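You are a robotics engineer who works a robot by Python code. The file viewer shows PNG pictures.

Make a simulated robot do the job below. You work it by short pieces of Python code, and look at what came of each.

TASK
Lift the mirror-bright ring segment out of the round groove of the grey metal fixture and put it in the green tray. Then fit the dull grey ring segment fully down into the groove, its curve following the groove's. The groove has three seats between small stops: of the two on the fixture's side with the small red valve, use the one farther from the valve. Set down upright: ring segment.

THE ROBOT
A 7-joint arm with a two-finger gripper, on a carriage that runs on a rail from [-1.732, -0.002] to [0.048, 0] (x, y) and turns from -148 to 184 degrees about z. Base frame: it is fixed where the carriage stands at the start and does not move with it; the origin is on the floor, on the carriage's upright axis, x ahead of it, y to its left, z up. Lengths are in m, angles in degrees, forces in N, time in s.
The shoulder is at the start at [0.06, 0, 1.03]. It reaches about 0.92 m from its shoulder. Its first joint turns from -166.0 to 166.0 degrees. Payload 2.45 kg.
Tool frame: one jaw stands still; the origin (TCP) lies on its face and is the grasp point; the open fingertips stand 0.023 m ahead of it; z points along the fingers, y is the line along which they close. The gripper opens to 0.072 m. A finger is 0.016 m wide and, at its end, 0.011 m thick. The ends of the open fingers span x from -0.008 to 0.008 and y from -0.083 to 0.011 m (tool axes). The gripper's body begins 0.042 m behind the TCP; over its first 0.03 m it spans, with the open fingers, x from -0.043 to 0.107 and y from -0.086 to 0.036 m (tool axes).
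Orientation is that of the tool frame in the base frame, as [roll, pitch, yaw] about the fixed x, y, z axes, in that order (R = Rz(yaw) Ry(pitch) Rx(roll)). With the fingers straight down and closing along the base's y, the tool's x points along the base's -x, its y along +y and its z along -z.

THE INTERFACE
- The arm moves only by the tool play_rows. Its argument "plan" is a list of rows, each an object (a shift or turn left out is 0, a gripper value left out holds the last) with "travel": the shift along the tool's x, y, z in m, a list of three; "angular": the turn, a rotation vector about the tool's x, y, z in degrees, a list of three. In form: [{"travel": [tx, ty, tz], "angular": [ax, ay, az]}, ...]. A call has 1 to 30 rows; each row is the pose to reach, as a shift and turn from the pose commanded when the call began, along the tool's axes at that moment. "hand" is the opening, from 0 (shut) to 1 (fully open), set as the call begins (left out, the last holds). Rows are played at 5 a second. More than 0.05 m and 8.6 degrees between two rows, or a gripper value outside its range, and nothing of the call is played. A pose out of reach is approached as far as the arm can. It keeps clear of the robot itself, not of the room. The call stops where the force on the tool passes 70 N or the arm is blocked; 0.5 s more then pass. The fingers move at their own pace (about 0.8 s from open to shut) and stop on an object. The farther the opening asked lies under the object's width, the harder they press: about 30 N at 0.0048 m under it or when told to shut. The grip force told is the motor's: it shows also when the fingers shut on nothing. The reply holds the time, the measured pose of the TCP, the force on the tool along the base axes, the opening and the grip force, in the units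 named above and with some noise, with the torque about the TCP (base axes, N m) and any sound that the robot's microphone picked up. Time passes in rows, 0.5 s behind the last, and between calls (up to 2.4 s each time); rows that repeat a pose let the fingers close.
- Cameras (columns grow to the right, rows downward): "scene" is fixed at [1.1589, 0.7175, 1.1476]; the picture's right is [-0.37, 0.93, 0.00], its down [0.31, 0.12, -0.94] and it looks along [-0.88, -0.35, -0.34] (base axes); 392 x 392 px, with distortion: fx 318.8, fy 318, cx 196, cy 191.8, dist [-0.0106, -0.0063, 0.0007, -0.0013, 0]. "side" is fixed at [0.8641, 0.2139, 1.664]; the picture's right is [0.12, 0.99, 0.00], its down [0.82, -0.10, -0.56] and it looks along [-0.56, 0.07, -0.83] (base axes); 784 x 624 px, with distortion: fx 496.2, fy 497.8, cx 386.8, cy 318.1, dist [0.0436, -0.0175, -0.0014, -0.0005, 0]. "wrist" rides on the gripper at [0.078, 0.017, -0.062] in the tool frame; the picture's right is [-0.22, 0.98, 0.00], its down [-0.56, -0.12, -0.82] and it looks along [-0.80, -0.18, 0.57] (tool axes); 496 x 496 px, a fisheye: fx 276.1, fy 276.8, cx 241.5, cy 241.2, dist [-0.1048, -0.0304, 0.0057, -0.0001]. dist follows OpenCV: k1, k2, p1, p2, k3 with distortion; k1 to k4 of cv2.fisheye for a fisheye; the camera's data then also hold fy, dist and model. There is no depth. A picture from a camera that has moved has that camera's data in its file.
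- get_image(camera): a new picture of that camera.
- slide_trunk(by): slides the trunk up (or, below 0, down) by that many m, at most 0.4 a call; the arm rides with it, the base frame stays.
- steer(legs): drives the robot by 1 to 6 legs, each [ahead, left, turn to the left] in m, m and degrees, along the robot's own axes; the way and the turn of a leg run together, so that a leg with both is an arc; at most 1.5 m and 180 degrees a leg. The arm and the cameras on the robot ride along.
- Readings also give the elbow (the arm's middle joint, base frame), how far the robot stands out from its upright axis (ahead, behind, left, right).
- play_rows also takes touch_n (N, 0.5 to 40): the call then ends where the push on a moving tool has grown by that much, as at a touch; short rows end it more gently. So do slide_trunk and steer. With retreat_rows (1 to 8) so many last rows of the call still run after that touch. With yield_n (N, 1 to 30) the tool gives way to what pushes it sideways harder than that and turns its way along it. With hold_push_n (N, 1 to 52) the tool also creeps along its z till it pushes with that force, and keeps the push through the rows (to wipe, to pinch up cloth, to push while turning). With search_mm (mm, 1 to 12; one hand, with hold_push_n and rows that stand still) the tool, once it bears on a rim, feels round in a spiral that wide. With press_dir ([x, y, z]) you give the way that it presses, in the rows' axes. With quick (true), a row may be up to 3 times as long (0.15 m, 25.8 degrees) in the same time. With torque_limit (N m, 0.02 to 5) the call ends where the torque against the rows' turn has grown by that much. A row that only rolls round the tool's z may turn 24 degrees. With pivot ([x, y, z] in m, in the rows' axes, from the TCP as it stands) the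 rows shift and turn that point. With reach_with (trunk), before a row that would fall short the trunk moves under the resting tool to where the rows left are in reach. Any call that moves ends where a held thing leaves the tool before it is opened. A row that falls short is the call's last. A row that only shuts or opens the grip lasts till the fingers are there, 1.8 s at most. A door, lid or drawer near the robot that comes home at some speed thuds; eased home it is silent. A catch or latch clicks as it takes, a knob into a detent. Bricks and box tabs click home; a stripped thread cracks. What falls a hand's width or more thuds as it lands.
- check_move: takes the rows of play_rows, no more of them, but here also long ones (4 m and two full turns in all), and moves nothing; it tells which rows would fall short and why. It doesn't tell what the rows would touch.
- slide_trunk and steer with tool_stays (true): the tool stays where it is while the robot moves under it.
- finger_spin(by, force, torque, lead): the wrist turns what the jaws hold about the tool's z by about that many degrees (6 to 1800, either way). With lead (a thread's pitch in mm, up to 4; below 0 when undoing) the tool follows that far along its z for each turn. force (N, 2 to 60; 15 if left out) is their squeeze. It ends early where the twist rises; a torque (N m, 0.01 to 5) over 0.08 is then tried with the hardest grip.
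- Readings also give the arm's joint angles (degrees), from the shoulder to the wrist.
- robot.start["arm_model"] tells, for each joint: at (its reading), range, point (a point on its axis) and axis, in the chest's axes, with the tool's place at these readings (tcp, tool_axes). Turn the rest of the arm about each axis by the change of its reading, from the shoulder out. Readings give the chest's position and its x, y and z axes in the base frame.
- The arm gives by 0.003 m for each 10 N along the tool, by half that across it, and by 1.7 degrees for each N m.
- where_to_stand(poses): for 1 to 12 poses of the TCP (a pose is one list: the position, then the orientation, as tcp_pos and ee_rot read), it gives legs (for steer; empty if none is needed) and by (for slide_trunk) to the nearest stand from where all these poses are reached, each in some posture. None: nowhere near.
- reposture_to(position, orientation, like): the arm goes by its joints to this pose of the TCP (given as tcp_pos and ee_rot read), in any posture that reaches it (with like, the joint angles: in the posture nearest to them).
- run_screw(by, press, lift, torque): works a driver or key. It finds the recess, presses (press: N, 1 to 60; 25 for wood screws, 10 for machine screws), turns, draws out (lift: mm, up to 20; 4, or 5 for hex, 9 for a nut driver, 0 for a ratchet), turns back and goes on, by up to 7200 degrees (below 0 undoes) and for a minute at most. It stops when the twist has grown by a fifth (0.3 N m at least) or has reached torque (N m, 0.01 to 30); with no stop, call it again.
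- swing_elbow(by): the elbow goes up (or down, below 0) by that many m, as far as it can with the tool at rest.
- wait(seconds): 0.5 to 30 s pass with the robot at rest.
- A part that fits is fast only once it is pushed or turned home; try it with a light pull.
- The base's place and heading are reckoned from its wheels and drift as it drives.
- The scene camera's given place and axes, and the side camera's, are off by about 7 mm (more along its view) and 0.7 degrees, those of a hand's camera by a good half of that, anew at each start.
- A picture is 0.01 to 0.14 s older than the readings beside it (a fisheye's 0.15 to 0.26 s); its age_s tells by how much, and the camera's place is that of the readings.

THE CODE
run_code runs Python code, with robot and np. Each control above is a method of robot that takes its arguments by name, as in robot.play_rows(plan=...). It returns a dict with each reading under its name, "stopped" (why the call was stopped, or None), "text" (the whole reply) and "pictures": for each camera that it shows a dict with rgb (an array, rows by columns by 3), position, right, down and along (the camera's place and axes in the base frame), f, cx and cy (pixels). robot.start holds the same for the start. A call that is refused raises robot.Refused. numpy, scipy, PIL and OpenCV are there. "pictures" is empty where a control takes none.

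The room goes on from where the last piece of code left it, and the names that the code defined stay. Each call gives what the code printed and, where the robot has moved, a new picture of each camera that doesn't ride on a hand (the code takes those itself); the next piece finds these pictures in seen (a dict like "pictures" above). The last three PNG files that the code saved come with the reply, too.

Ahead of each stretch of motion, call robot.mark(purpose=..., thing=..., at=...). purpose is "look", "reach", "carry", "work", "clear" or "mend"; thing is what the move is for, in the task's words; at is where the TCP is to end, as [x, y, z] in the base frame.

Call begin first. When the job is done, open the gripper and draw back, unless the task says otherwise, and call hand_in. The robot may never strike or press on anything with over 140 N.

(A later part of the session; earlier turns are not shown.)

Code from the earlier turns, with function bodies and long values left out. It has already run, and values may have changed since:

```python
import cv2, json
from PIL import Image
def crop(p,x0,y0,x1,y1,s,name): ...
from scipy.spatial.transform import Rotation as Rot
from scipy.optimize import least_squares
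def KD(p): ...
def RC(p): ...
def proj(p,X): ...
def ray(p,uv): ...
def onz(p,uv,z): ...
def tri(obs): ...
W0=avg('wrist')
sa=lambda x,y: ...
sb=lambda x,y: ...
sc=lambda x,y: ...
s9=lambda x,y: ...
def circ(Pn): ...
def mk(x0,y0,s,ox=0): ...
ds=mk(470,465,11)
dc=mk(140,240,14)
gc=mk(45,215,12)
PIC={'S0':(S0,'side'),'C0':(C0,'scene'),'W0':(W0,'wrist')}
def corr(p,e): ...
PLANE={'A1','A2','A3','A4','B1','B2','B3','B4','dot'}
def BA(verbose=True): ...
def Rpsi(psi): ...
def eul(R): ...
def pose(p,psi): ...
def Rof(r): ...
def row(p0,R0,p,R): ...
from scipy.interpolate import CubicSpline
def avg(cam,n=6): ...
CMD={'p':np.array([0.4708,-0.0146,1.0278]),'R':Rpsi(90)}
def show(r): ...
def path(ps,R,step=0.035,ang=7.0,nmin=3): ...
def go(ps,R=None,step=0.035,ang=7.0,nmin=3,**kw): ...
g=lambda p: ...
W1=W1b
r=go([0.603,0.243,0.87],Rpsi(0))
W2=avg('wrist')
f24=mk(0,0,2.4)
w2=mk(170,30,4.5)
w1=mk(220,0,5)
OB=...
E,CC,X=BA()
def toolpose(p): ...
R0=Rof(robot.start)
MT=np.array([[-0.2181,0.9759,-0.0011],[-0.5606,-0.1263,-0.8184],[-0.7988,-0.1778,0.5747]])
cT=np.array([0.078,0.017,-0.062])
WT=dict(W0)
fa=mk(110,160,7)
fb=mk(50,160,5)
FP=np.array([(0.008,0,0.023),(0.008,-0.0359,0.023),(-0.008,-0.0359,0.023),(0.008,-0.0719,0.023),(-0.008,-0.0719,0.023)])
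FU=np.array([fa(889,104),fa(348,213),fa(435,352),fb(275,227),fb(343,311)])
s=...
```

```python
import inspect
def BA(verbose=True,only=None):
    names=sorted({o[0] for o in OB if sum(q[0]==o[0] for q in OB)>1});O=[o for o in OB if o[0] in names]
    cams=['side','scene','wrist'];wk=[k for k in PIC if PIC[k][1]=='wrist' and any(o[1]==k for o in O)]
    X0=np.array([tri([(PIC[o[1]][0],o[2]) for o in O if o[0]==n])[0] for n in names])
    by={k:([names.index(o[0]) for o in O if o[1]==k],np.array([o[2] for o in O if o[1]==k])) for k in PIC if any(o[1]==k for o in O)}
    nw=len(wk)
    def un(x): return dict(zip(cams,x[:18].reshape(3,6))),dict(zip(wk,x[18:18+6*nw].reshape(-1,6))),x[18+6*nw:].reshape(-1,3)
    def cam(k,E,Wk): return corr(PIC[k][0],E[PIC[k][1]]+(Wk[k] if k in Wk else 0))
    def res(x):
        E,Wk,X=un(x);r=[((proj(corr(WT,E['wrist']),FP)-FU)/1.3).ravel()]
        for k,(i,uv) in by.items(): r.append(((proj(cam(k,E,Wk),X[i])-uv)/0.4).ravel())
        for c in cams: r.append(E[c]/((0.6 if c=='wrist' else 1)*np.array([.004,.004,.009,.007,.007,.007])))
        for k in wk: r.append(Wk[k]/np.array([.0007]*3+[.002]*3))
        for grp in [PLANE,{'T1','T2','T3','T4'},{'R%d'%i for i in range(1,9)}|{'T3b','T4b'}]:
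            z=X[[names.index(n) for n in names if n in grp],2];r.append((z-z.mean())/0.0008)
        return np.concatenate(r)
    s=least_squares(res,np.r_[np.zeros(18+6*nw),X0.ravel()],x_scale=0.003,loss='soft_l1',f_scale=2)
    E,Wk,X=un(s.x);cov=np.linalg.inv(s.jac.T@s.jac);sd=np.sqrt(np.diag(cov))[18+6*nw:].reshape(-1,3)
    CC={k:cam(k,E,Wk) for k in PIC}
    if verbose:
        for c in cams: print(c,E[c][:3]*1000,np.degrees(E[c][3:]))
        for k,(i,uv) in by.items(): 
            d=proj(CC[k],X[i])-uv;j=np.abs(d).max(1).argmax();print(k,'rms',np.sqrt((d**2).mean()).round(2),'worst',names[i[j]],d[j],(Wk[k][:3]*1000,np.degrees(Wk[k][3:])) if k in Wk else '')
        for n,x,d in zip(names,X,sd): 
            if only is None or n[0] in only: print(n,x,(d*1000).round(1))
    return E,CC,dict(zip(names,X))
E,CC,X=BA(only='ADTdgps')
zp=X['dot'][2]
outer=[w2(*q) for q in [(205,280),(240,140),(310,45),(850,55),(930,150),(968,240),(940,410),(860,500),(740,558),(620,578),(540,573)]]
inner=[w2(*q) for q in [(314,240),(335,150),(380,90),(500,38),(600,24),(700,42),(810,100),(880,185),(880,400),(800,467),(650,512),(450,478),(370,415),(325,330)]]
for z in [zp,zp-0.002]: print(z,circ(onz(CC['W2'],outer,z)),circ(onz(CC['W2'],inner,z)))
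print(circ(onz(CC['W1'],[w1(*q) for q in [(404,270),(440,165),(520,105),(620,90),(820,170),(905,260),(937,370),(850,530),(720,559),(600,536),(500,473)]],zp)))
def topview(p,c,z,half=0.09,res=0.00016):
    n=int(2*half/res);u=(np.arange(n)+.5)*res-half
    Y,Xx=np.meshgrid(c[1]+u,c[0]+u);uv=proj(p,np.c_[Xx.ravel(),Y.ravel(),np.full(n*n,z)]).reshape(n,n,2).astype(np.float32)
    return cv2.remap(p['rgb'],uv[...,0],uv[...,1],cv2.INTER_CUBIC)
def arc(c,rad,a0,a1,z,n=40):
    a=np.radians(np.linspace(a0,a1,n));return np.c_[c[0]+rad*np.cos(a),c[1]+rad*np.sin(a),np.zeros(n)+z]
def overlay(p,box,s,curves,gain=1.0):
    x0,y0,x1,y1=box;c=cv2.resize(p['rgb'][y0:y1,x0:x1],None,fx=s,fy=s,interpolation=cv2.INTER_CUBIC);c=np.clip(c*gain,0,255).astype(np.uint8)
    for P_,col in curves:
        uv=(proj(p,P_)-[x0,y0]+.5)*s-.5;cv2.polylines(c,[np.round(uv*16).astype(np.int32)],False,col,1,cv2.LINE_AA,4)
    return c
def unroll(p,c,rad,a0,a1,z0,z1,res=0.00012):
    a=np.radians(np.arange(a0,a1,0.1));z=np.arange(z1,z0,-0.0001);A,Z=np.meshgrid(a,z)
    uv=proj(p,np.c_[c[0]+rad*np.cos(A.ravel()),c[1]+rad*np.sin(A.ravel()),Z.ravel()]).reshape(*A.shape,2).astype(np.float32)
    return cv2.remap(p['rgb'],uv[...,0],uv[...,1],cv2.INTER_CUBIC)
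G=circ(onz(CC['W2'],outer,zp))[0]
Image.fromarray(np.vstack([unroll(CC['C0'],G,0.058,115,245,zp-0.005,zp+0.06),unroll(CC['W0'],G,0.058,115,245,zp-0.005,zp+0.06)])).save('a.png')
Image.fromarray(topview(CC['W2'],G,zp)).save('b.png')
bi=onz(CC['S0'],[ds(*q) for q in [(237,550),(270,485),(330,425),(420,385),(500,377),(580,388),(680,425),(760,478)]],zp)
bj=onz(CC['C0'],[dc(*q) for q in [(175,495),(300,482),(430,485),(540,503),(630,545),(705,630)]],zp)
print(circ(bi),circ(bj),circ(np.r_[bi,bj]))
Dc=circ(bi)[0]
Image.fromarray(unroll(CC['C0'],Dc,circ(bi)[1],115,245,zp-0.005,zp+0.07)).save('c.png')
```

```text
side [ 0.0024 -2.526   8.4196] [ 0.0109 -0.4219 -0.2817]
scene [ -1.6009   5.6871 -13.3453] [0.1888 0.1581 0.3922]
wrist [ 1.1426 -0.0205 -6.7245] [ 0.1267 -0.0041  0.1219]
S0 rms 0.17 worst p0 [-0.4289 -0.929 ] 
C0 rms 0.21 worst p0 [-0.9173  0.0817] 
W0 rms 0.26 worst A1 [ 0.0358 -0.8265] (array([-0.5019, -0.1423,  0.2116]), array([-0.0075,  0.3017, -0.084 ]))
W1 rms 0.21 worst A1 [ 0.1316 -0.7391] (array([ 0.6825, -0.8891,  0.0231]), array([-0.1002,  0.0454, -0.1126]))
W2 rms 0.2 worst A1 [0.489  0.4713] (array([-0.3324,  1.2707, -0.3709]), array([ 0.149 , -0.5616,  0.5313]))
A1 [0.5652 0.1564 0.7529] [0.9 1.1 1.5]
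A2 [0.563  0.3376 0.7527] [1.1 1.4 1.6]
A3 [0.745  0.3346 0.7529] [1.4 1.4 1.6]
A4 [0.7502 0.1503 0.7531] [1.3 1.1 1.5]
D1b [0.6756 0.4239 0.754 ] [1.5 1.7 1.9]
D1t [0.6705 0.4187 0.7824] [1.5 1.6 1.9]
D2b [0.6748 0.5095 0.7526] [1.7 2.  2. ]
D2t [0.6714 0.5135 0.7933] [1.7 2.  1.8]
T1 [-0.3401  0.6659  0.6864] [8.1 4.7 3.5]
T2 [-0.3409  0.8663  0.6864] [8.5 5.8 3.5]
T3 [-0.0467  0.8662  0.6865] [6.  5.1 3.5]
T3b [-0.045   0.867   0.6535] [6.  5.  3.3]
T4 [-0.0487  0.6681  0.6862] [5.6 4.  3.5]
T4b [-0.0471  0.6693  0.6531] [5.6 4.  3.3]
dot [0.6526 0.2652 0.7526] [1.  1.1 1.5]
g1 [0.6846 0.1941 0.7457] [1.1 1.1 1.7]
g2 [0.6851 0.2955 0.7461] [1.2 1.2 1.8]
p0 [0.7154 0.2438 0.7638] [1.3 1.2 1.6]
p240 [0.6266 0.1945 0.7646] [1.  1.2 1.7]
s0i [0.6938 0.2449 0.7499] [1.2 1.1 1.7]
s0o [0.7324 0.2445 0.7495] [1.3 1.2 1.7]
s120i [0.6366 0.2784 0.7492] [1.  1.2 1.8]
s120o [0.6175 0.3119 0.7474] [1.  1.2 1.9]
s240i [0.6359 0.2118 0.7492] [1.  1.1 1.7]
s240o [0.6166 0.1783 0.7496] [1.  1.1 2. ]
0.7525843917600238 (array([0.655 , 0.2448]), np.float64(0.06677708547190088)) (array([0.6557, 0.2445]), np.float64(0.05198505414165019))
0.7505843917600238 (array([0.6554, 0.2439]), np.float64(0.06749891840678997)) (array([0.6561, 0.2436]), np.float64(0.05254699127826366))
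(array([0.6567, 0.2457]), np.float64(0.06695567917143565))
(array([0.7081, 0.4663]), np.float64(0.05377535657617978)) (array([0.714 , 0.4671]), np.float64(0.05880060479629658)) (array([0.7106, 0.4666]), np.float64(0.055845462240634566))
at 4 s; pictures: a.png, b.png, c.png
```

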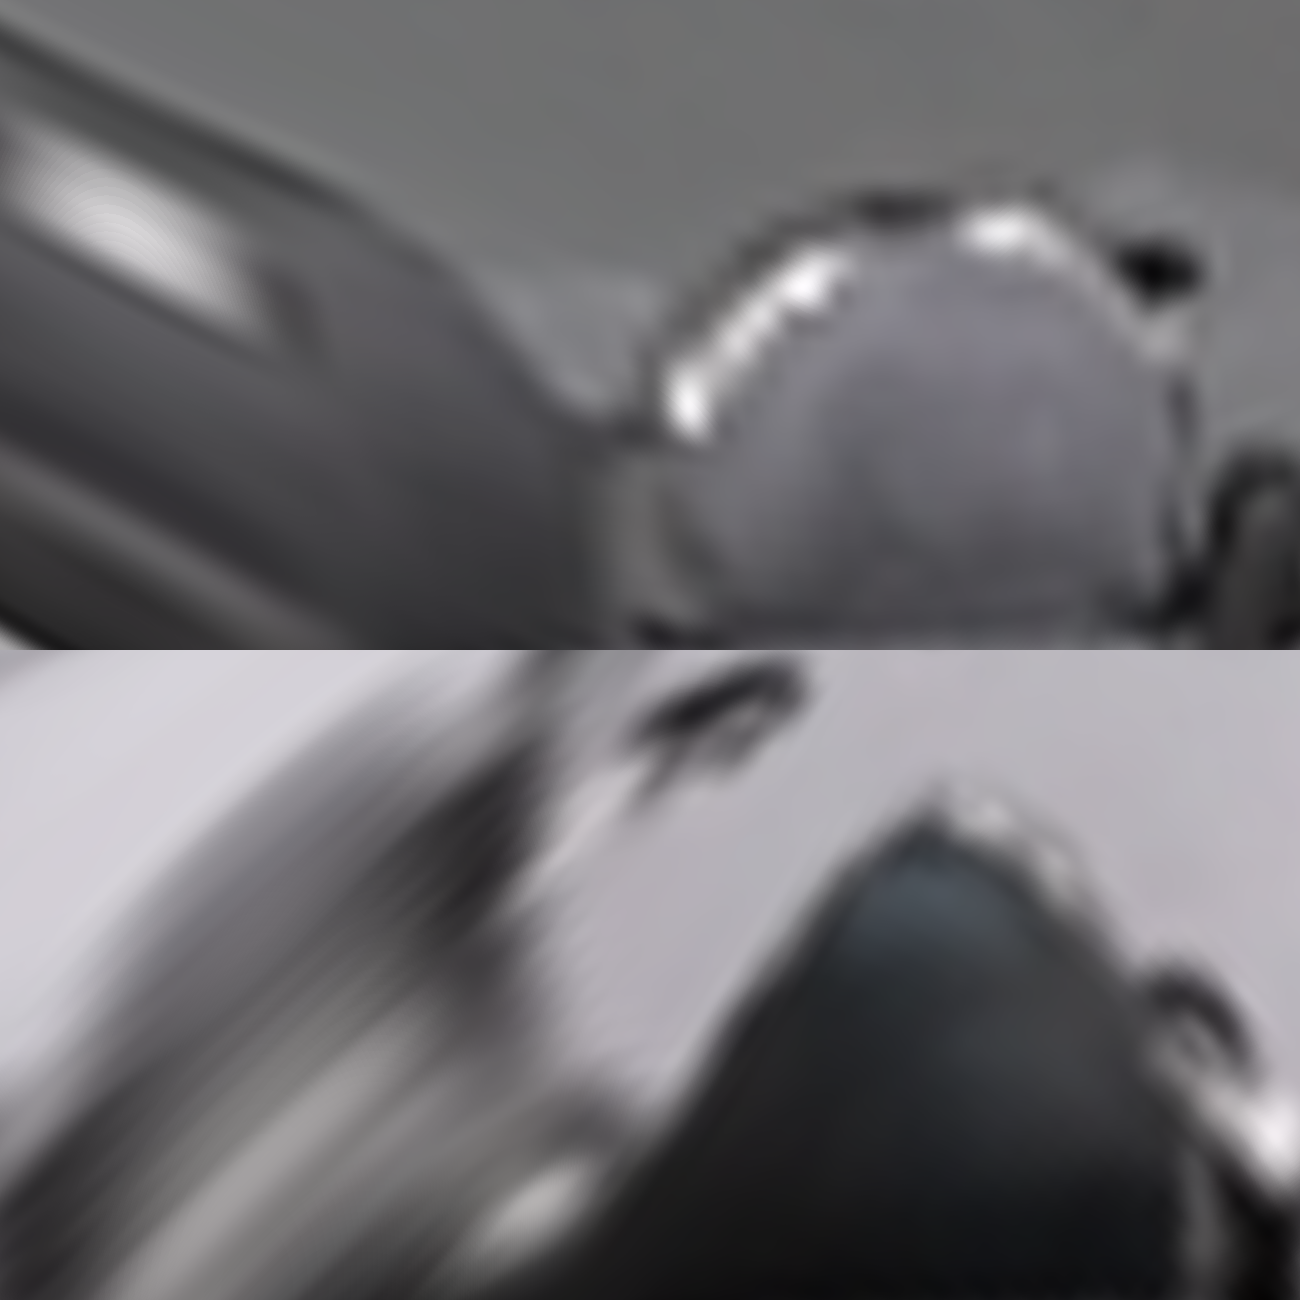

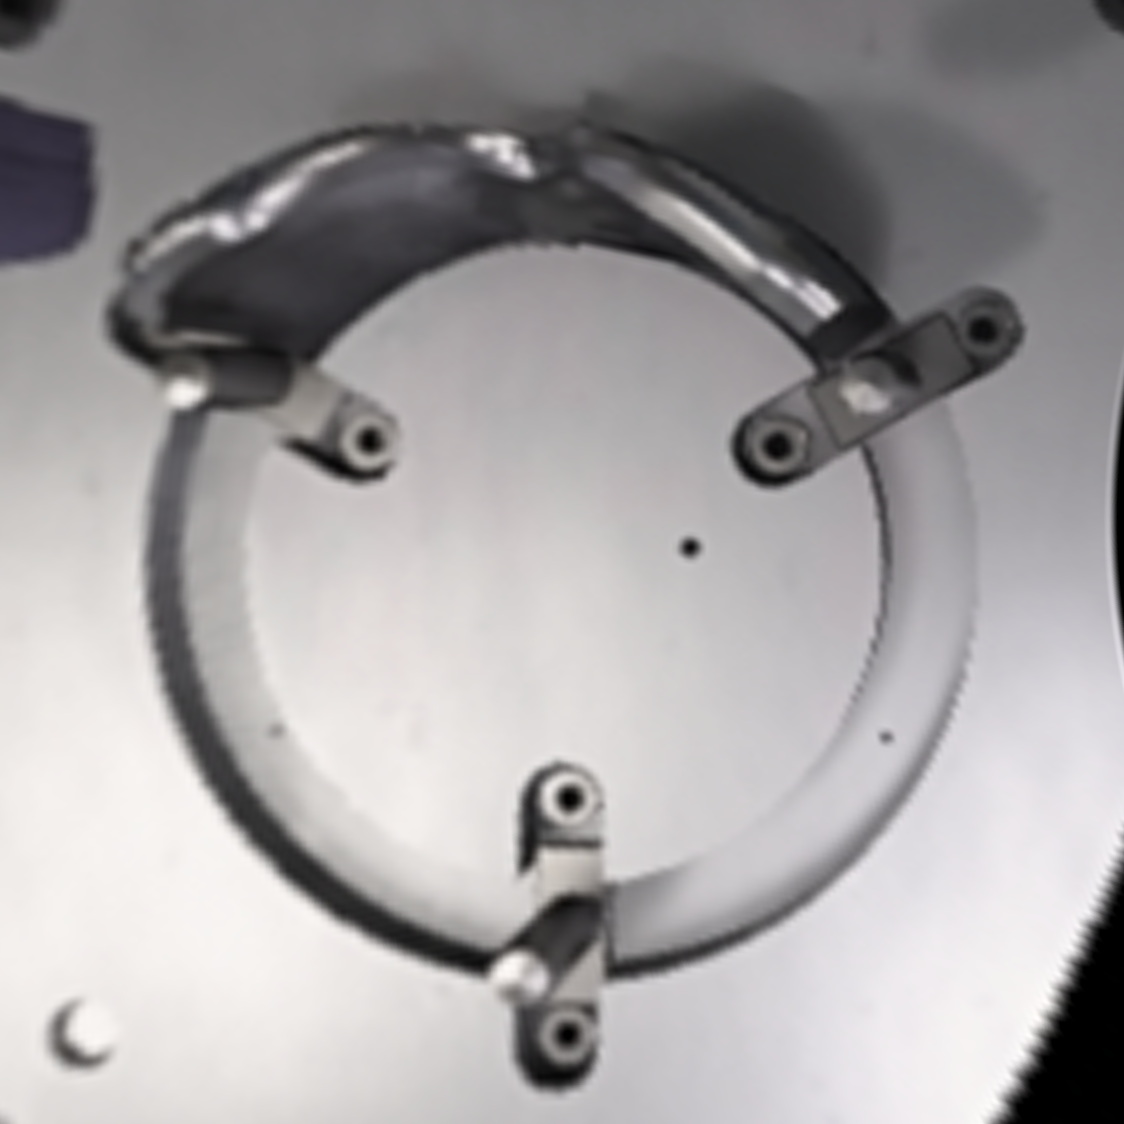

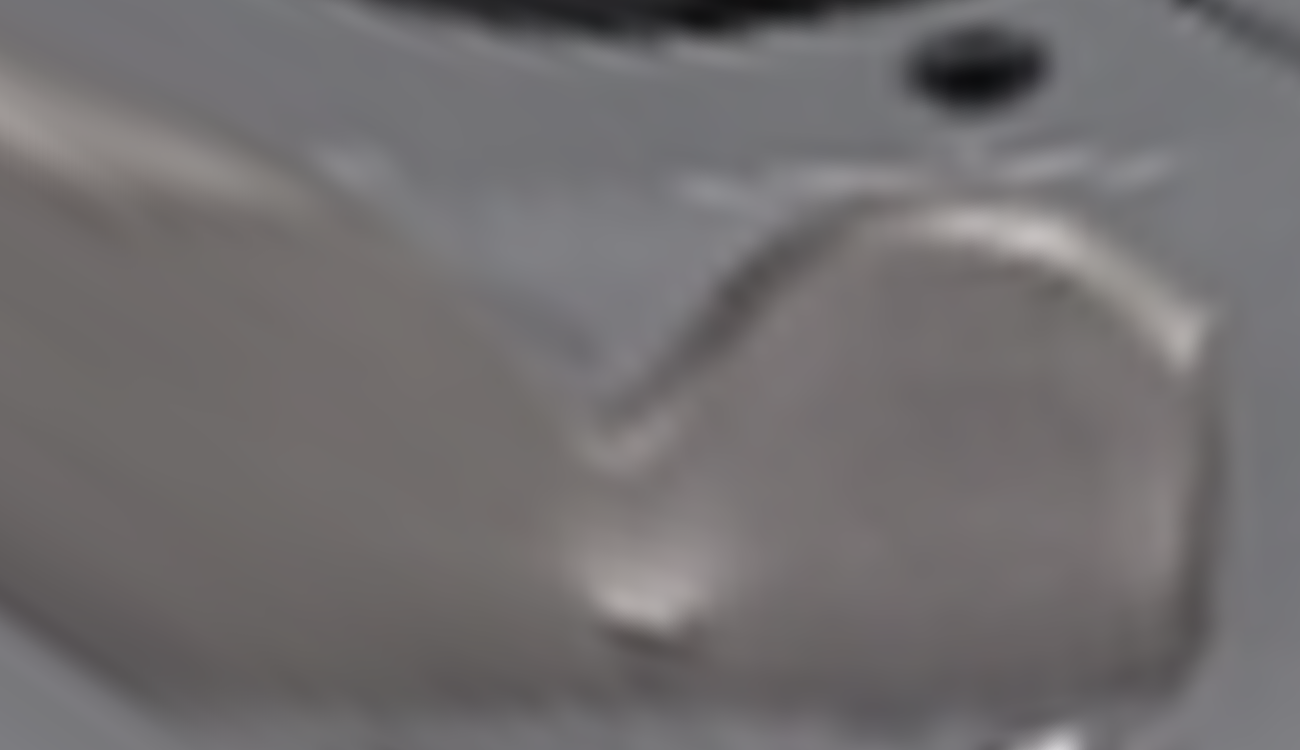

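```python
def path(ps,R,step=0.035,ang=7.0,nmin=3):
    pts=np.array([CMD['p']]+[np.array(q,float) for q in ps]);d=np.r_[0,np.cumsum(np.linalg.norm(np.diff(pts,axis=0),axis=1))];L=d[-1]
    cs=CubicSpline(d/L,pts,bc_type='natural') if L>1e-6 else (lambda s:pts[0])
    rv=Rot.from_matrix(CMD['R'].T@R).as_rotvec();A=np.degrees(np.linalg.norm(rv))
    n=max(nmin,int(np.ceil(1.4*max(L/step,A/ang))))
    t=np.arange(1,n+1)/n;s=(1-np.cos(np.pi*t))/2
    return [row(CMD['p'],CMD['R'],cs(u),CMD['R']@Rot.from_rotvec(rv*u).as_matrix()) for u in s]
r=robot.wait(seconds=0.5);show(r)
W2s=avg('wrist');print(W2s['position'],Rpsi(0).T@(W2s['position']-CMD['p']))
G=np.array([0.656,0.245])
u=lambda a:np.array([np.cos(np.radians(a)),np.sin(np.radians(a))])
gp=G+0.0535*u(205)
robot.mark(purpose='reach',thing='mirror-bright ring segment',at=[float(gp[0]),float(gp[1]),0.786])
r=go([*gp,0.832],Rpsi(25),nmin=6)
r=robot.wait(seconds=0.5);show(r)
W3=avg('wrist');print(Rpsi(25).T@(W3['position']-CMD['p']))
crop(W3,0,0,496,496,2.4,'a.png');crop(W3,130,0,470,270,4,'b.png');crop(W2s,130,0,470,270,4,'c.png')
```

```text
{'stopped': None, 't': 5.0, 'tcp_pos': [0.6029, 0.2428, 0.8686], 'ee_rot': [179.9, 0.0, 90.2], 'wrist_force': [-0.1, -0.2, -0.3], 'ft_torque': [0.02, 0.02, -0.02], 'finger_gap': 0.0359, 'gripper_force': 0.0, 'joint angles': [-40.9, 54.5, -28.6, 84.4, 15.8, 57.2, 76.3], 'chest position': [-0.0003, -0.0, 1.0309]}
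[0.6203 0.3228 0.9327] [ 0.0798  0.0173 -0.0627]
{'stopped': None, 't': 6.7, 'tcp_pos': [0.6083, 0.2214, 0.8339], 'ee_rot': [179.8, -0.1, 114.9], 'wrist_force': [0.0, 0.3, -0.7], 'ft_torque': [0.02, 0.0, -0.01], 'finger_gap': 0.0359, 'gripper_force': 0.0, 'joint angles': [-34.2, 56.1, -20.3, 85.4, 12.0, 50.0, 55.5], 'chest position': [-0.0003, -0.0, 1.0309]}
{'stopped': None, 't': 7.2, 'tcp_pos': [0.6082, 0.2213, 0.8338], 'ee_rot': [179.9, -0.1, 114.8], 'wrist_force': [0.8, -0.3, 0.6], 'ft_torque': [0.02, 0.0, -0.02], 'finger_gap': 0.0359, 'gripper_force': 0.0, 'joint angles': [-34.2, 56.1, -20.3, 85.4, 12.0, 50.0, 55.6], 'chest position': [-0.0003, -0.0, 1.0309]}
[ 0.079   0.0175 -0.0623]
at 7 s; pictures: scene, side, a.png, b.png, c.png
```

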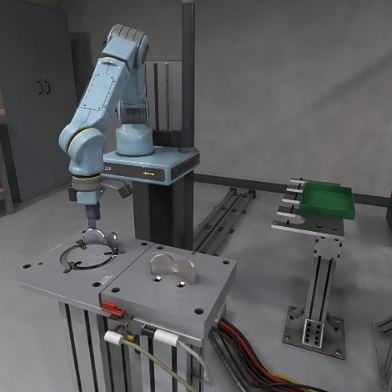

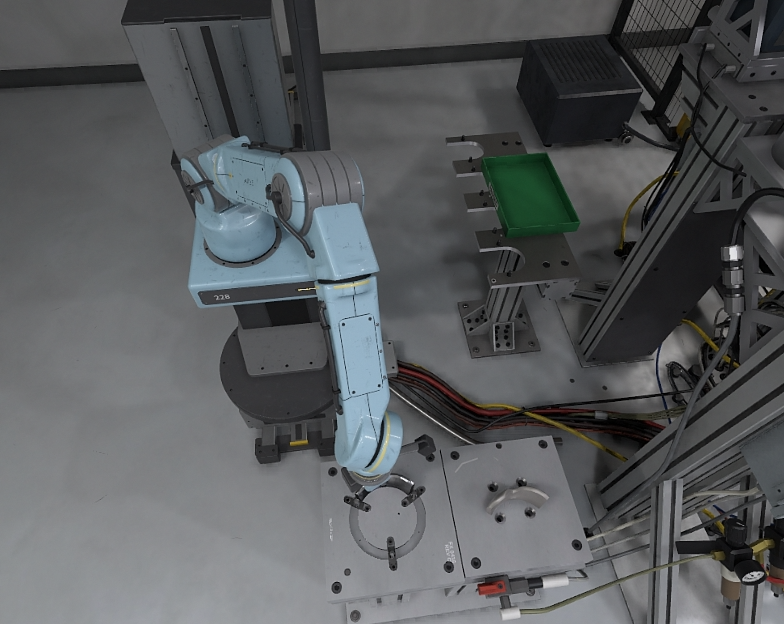

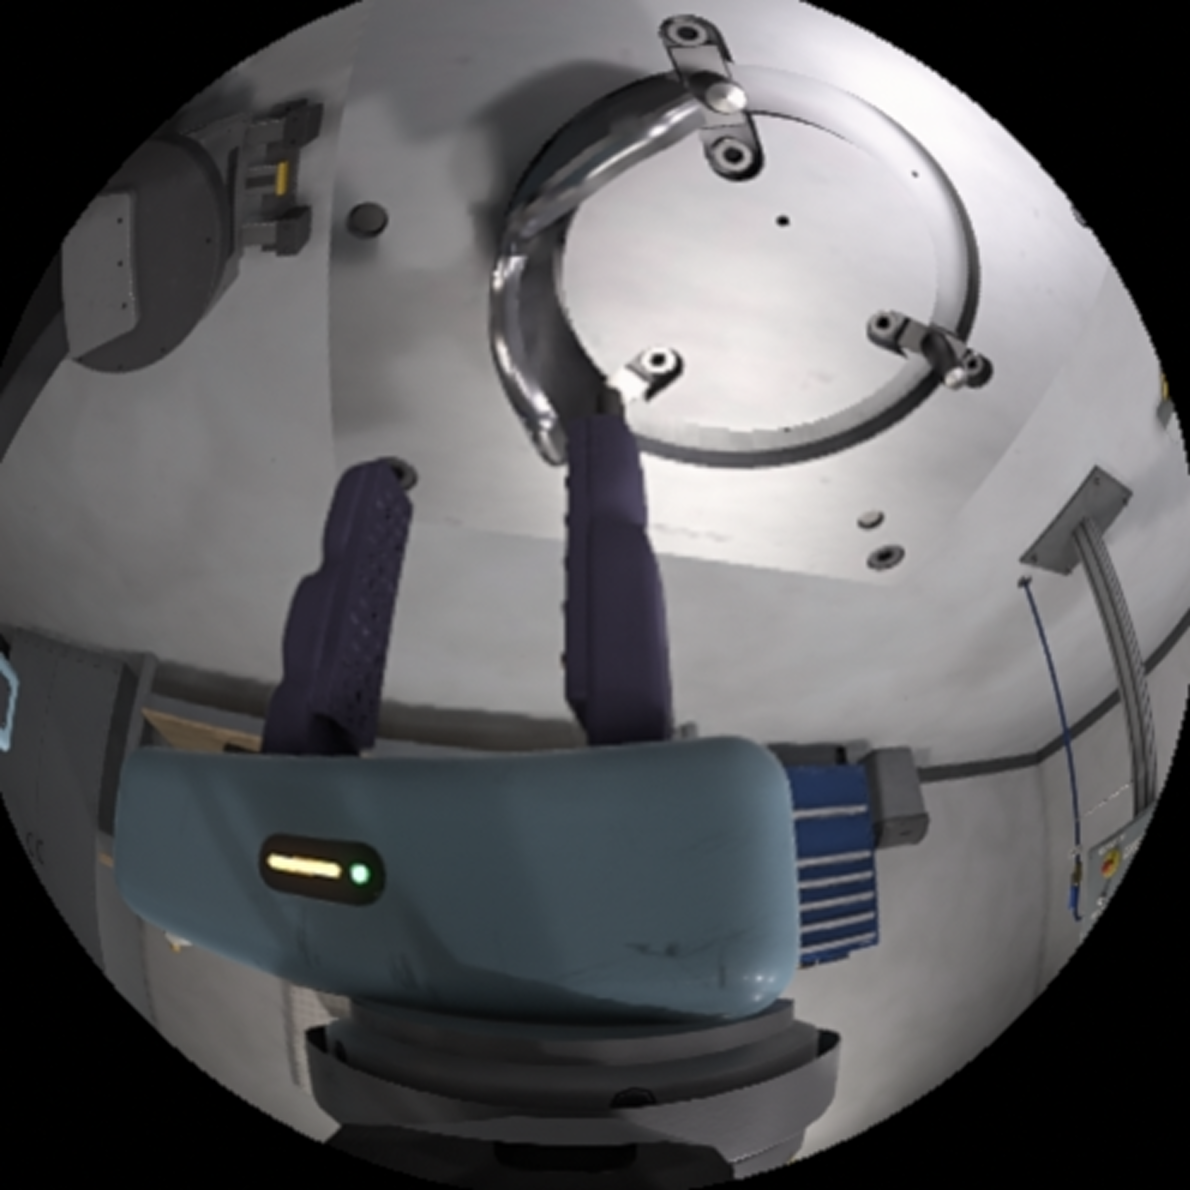

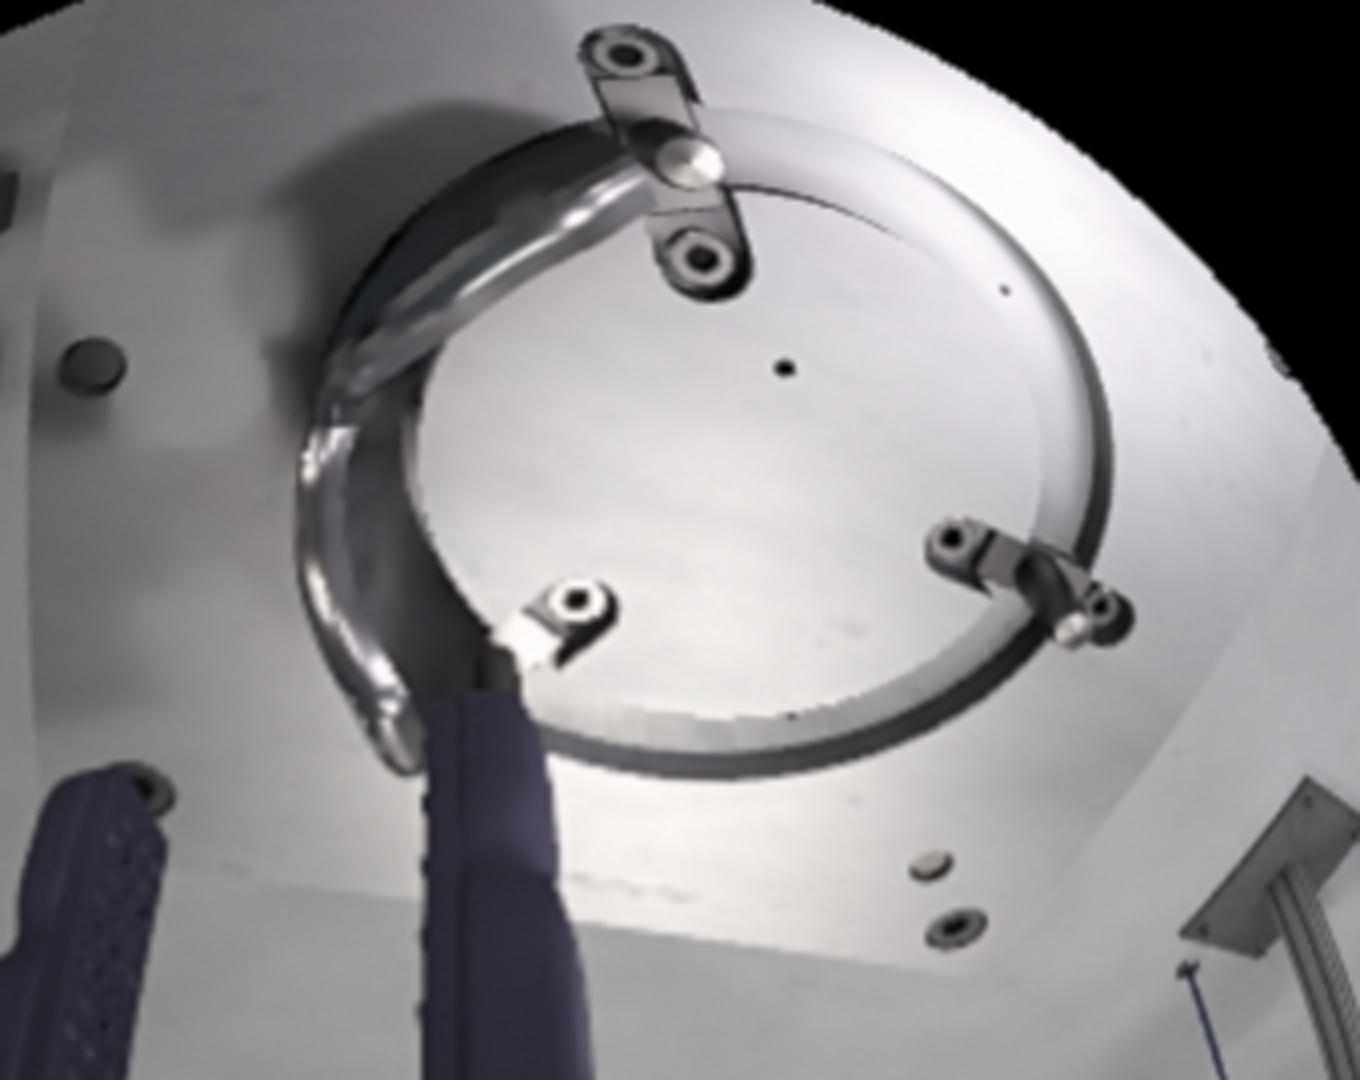

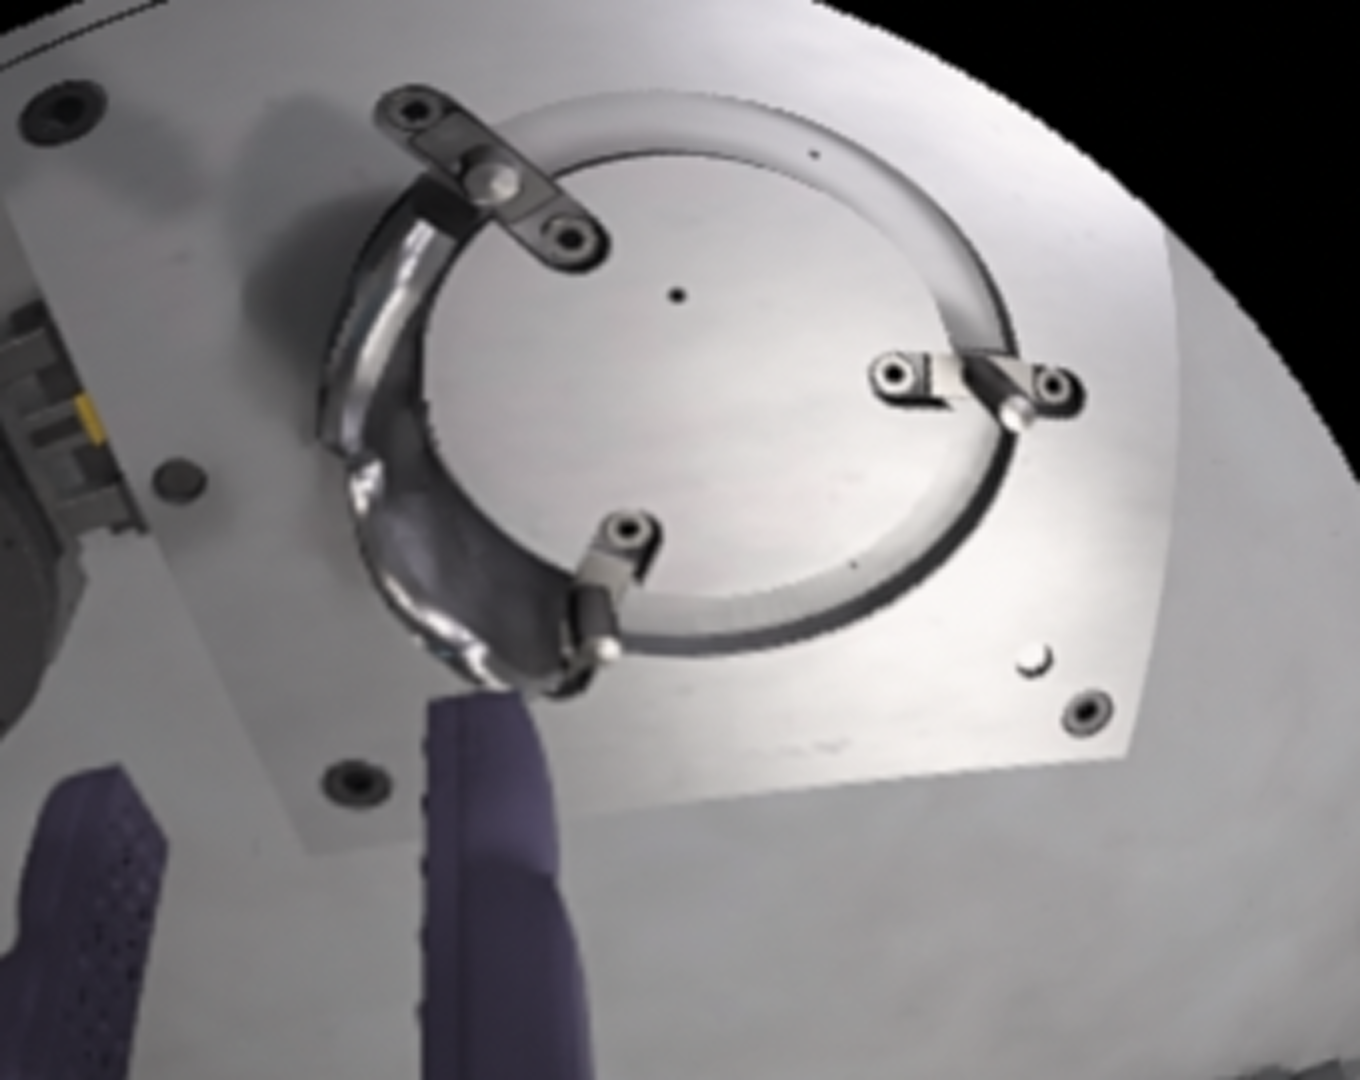

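```python
PIC['W2s']=(W2s,'wrist');PIC['W3']=(W3,'wrist');w4=mk(130,0,4)
for k,q in {'A1':(356,783),'A2':(63,112),'A4':(1087,712),'dot':(677,295),'s240i':(628,528),'s120i':(570,239),'s120o':(411,109),'s0i':(893,373),'s0o':(1053,384),'g1':(854,565),'g2':(814,154),'p0':(1016,413),'p240':(603,647),'p120':(495,180),'k1':(180,481),'k2':(1033,659)}.items(): OB.append((k,'W2s',w4(*q)))
for k,q in {'A4':(956,928),'dot':(784,368),'s240i':(576,599),'s120i':(701,258),'s120o':(626,55),'s0i':(951,537),'s0o':(1100,606),'g1':(792,716),'g2':(1005,290),'p0':(1071,629),'p120':(690,161),'k1':(92,365),'k2':(930,865)}.items(): OB.append((k,'W3',w4(*q)))
OB+=[('k1','W1',w1(297,73)),('k2','W1',w1(744,692)),('k2','S0',s9(157,1008)),('k1','S0',sa(285,160))]
SIG={'W1':np.array([.003]*3+[.012]*3),'W2':np.array([.003]*3+[.012]*3)}
def BA(verbose=True,only=None):
    names=sorted({o[0] for o in OB if sum(q[0]==o[0] for q in OB)>1});O=[o for o in OB if o[0] in names]
    cams=['side','scene','wrist'];wk=[k for k in PIC if PIC[k][1]=='wrist' and any(o[1]==k for o in O)]
    X0=np.array([tri([(PIC[o[1]][0],o[2]) for o in O if o[0]==n])[0] for n in names])
    by={k:([names.index(o[0]) for o in O if o[1]==k],np.array([o[2] for o in O if o[1]==k])) for k in PIC if any(o[1]==k for o in O)}
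    nw=len(wk)
    def un(x): return dict(zip(cams,x[:18].reshape(3,6))),dict(zip(wk,x[18:18+6*nw].reshape(-1,6))),x[18+6*nw:].reshape(-1,3)
    def cam(k,E,Wk): return corr(PIC[k][0],E[PIC[k][1]]+(Wk[k] if k in Wk else 0))
    def res(x):
        E,Wk,X=un(x);r=[((proj(corr(WT,E['wrist']),FP)-FU)/1.3).ravel()]
        for k,(i,uv) in by.items(): r.append(((proj(cam(k,E,Wk),X[i])-uv)/0.4).ravel())
        for c in cams: r.append(E[c]/((0.6 if c=='wrist' else 1)*np.array([.004,.004,.009,.007,.007,.007])))
        for k in wk: r.append(Wk[k]/SIG.get(k,np.array([.0005]*3+[.0012]*3)))
        for grp in [PLANE,{'T1','T2','T3','T4'},{'R%d'%i for i in range(1,9)}|{'T3b','T4b'}]:
            z=X[[names.index(n) for n in names if n in grp],2];r.append((z-z.mean())/0.0008)
        return np.concatenate(r)
    s=least_squares(res,np.r_[np.zeros(18+6*nw),X0.ravel()],x_scale=0.003,loss='soft_l1',f_scale=2)
    E,Wk,X=un(s.x);cov=np.linalg.inv(s.jac.T@s.jac);sd=np.sqrt(np.diag(cov))[18+6*nw:].reshape(-1,3)
    CC={k:cam(k,E,Wk) for k in PIC}
    if verbose:
        for c in cams: print(c,E[c][:3]*1000,np.degrees(E[c][3:]))
        for k,(i,uv) in by.items(): 
            d=proj(CC[k],X[i])-uv;j=np.abs(d).max(1).argmax();print(k,'rms',np.sqrt((d**2).mean()).round(2),'worst',names[i[j]],d[j],(Wk[k][:3]*1000,np.degrees(Wk[k][3:])) if k in Wk else '')
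        for n,x,d in zip(names,X,sd): 
            if only is None or n[0] in only: print(n,x,(d*1000).round(1))
    return E,CC,dict(zip(names,X))
PLANE.discard('dot')
E,CC,X=BA(only='ADTdgps')
zp=X['dot'][2]
o3=[w4(*q) for q in [(330,365),(390,250),(480,165),(570,124),(760,110),(900,160),(1010,240),(1085,350),(1113,460),(1010,670),(900,742),(760,779),(660,779),(570,757)]]
i3=[w4(*q) for q in [(420,400),(416,470),(440,560),(485,630),(760,191),(850,215),(900,238),(1035,440),(1040,500),(960,630),(880,687),(760,718),(640,712)]]
for z in [zp,zp-0.002,zp-0.004]: print(z,circ(onz(CC['W3'],o3,z)),circ(onz(CC['W3'],i3,z)),circ(onz(CC['W2'],outer,z)),circ(onz(CC['W2'],inner,z)))
G=circ(onz(CC['W3'],o3,zp))[0]
cur=[(arc(G,rr,190,225,zp+0.039),(255,0,0)) for rr in (0.056,0.063)]+[(np.array([[*(G+0.0535*u(205)+s_*0.008*u(115)),z] for s_,z in [(1,zp+0.039),(1,zp+.01),(-1,zp+.01),(-1,zp+.039),(1,zp+.039)]]),(0,255,0))]
Image.fromarray(np.hstack([overlay(CC['W3'],(180,80,290,210),6,cur),overlay(CC['W2s'],(200,80,310,210),6,cur)])).save('a.png')
Image.fromarray(np.hstack([overlay(CC['W1'],(280,10,360,100),9,cur),overlay(CC['S0'],(345,465,390,510),18,cur)])).save('b.png')
```

```text
side [-0.2199 -1.2826 14.2526] [-0.21   -0.1878  0.0775]
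scene [-0.896   1.3625 -2.012 ] [0.0896 0.4546 0.614 ]
wrist [ 1.5436  0.0562 -7.0408] [0.1387 0.1246 0.0302]
S0 rms 0.16 worst p0 [-0.2581 -1.0946] 
C0 rms 0.2 worst p0 [-0.7214  0.16  ] 
W0 rms 0.1 worst A1 [ 0.0054 -0.2345] (array([-0.1364, -0.1158,  0.0313]), array([-0.0026,  0.0208,  0.0155]))
W1 rms 0.14 worst s0i [-0.2984 -0.0311] (array([-0.9012, -0.415 , -0.846 ]), array([ 0.1258, -0.1146,  0.218 ]))
W2 rms 0.1 worst p0 [ 0.2582 -0.2576] (array([-3.8066,  5.179 ,  0.4524]), array([ 0.3792, -1.1806,  1.2606]))
W2s rms 0.16 worst s120o [0.6265 0.1689] (array([-0.0438, -0.2303,  0.1294]), array([ 0.0086,  0.0347, -0.0251]))
W3 rms 0.15 worst s120o [-0.3267 -0.4925] (array([ 0.2981,  0.2203, -0.2561]), array([-0.0033, -0.0306, -0.0006]))
A1 [0.5633 0.1558 0.7586] [0.6 0.8 1. ]
A2 [0.5592 0.3342 0.7585] [0.8 0.9 1.2]
A3 [0.7395 0.3329 0.758 ] [1.  1.  1.2]
A4 [0.7463 0.1511 0.7579] [0.8 0.8 1.1]
D1b [0.6704 0.4208 0.7594] [1.2 1.2 1.6]
D1t [0.6655 0.4156 0.7875] [1.2 1.2 1.5]
D2b [0.669  0.5054 0.758 ] [1.4 1.5 1.6]
D2t [0.6657 0.5094 0.7984] [1.4 1.5 1.5]
T1 [-0.3392  0.6538  0.6939] [7.5 4.1 3.2]
T2 [-0.3416  0.8526  0.6939] [7.8 5.  3.2]
T3 [-0.0489  0.854   0.694 ] [5.5 4.3 3.2]
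T3b [-0.0475  0.855   0.6611] [5.4 4.3 3. ]
T4 [-0.0493  0.6578  0.6937] [5.1 3.4 3.2]
T4b [-0.048   0.659   0.6607] [5.1 3.4 3. ]
dot [0.6486 0.2637 0.7578] [0.7 0.8 1.1]
g1 [0.681  0.1937 0.7507] [0.7 0.8 1.2]
g2 [0.6805 0.2941 0.7508] [0.8 0.8 1.3]
p0 [0.7109 0.2433 0.7686] [0.8 0.8 1.2]
p120 [0.6229 0.2941 0.769 ] [0.7 0.8 1.6]
p240 [0.6239 0.1937 0.7701] [0.6 0.9 1.2]
s0i [0.6897 0.244  0.7544] [0.8 0.8 1.2]
s0o [0.7281 0.244  0.7539] [0.9 0.8 1.2]
s120i [0.6326 0.2766 0.7547] [0.7 0.8 1.3]
s120o [0.6134 0.3095 0.7546] [0.7 0.8 1.4]
s240i [0.6328 0.2109 0.7546] [0.6 0.8 1.2]
s240o [0.6139 0.1779 0.7546] [0.7 0.9 1.7]
0.7577886272375122 (array([0.652 , 0.2433]), np.float64(0.06554217871468354)) (array([0.6512, 0.2434]), np.float64(0.050637433301976655)) (array([0.6512, 0.2435]), np.float64(0.06600859480656232)) (array([0.6519, 0.2433]), np.float64(0.05139846268412179))
0.7557886272375122 (array([0.6529, 0.2424]), np.float64(0.06647225806877587)) (array([0.652 , 0.2425]), np.float64(0.05135600616882665)) (array([0.6515, 0.2426]), np.float64(0.06673087603959478)) (array([0.6522, 0.2424]), np.float64(0.051960876489655757))
0.7537886272375122 (array([0.6538, 0.2415]), np.float64(0.06740233742286546)) (array([0.6529, 0.2416]), np.float64(0.05207457903567039)) (array([0.6519, 0.2417]), np.float64(0.0674531572726244)) (array([0.6526, 0.2415]), np.float64(0.05252329029519821))
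at 7 s; pictures: a.png, b.png
```

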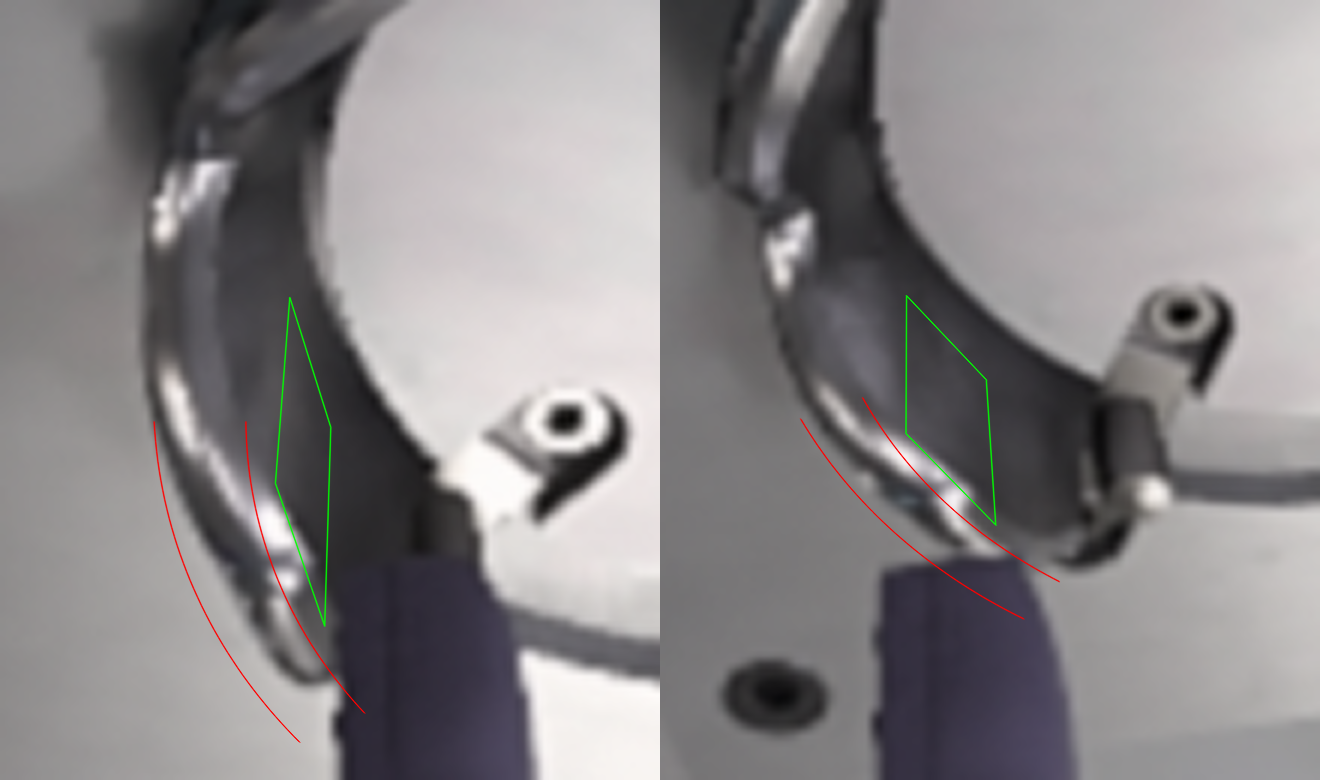

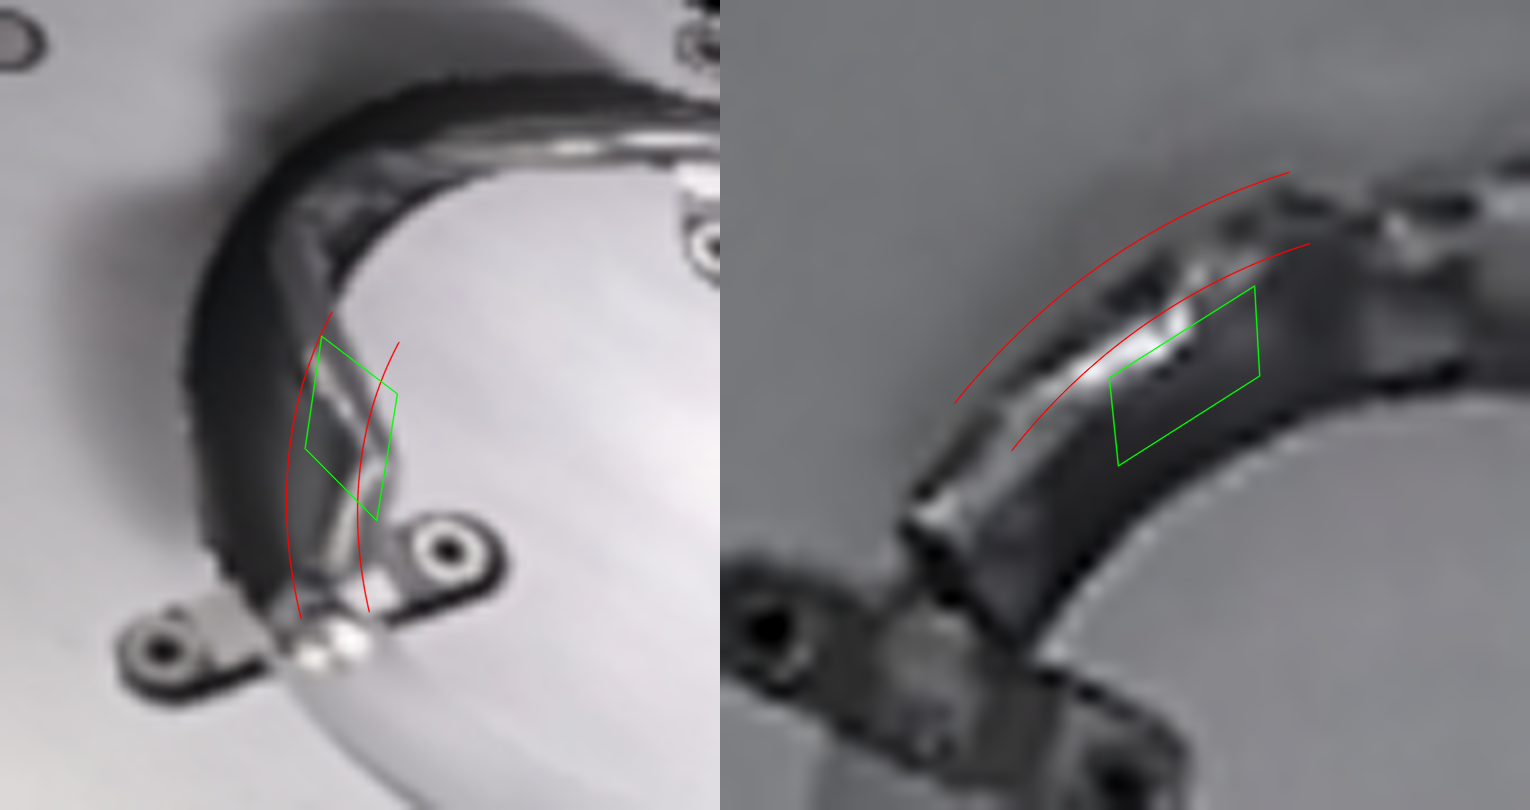

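```python
G=np.array([0.6516,0.2435]);zp=0.758
gp=G+0.0525*u(205);g0=G+0.0505*u(205)
robot.mark(purpose='reach',thing='mirror-bright ring segment',at=[float(gp[0]),float(gp[1]),0.789])
r=go([[*g0,0.82],[*g0,0.805],[*gp,0.789]],Rpsi(25),nmin=8,touch_n=8)
W4=avg('wrist');crop(W4,130,60,400,330,4.5,'a.png')
```

```text
{'stopped': None, 't': 9.6, 'tcp_pos': [0.6031, 0.2233, 0.7885], 'ee_rot': [179.8, -0.1, 114.8], 'wrist_force': [-0.2, -0.8, -0.1], 'ft_torque': [0.01, -0.01, 0.0], 'finger_gap': 0.0359, 'gripper_force': 0.1, 'joint angles': [-33.5, 60.0, -18.7, 85.6, 14.9, 44.9, 56.0], 'chest position': [-0.0003, -0.0, 1.0309]}
at 10 s; pictures: scene, side, a.png
```

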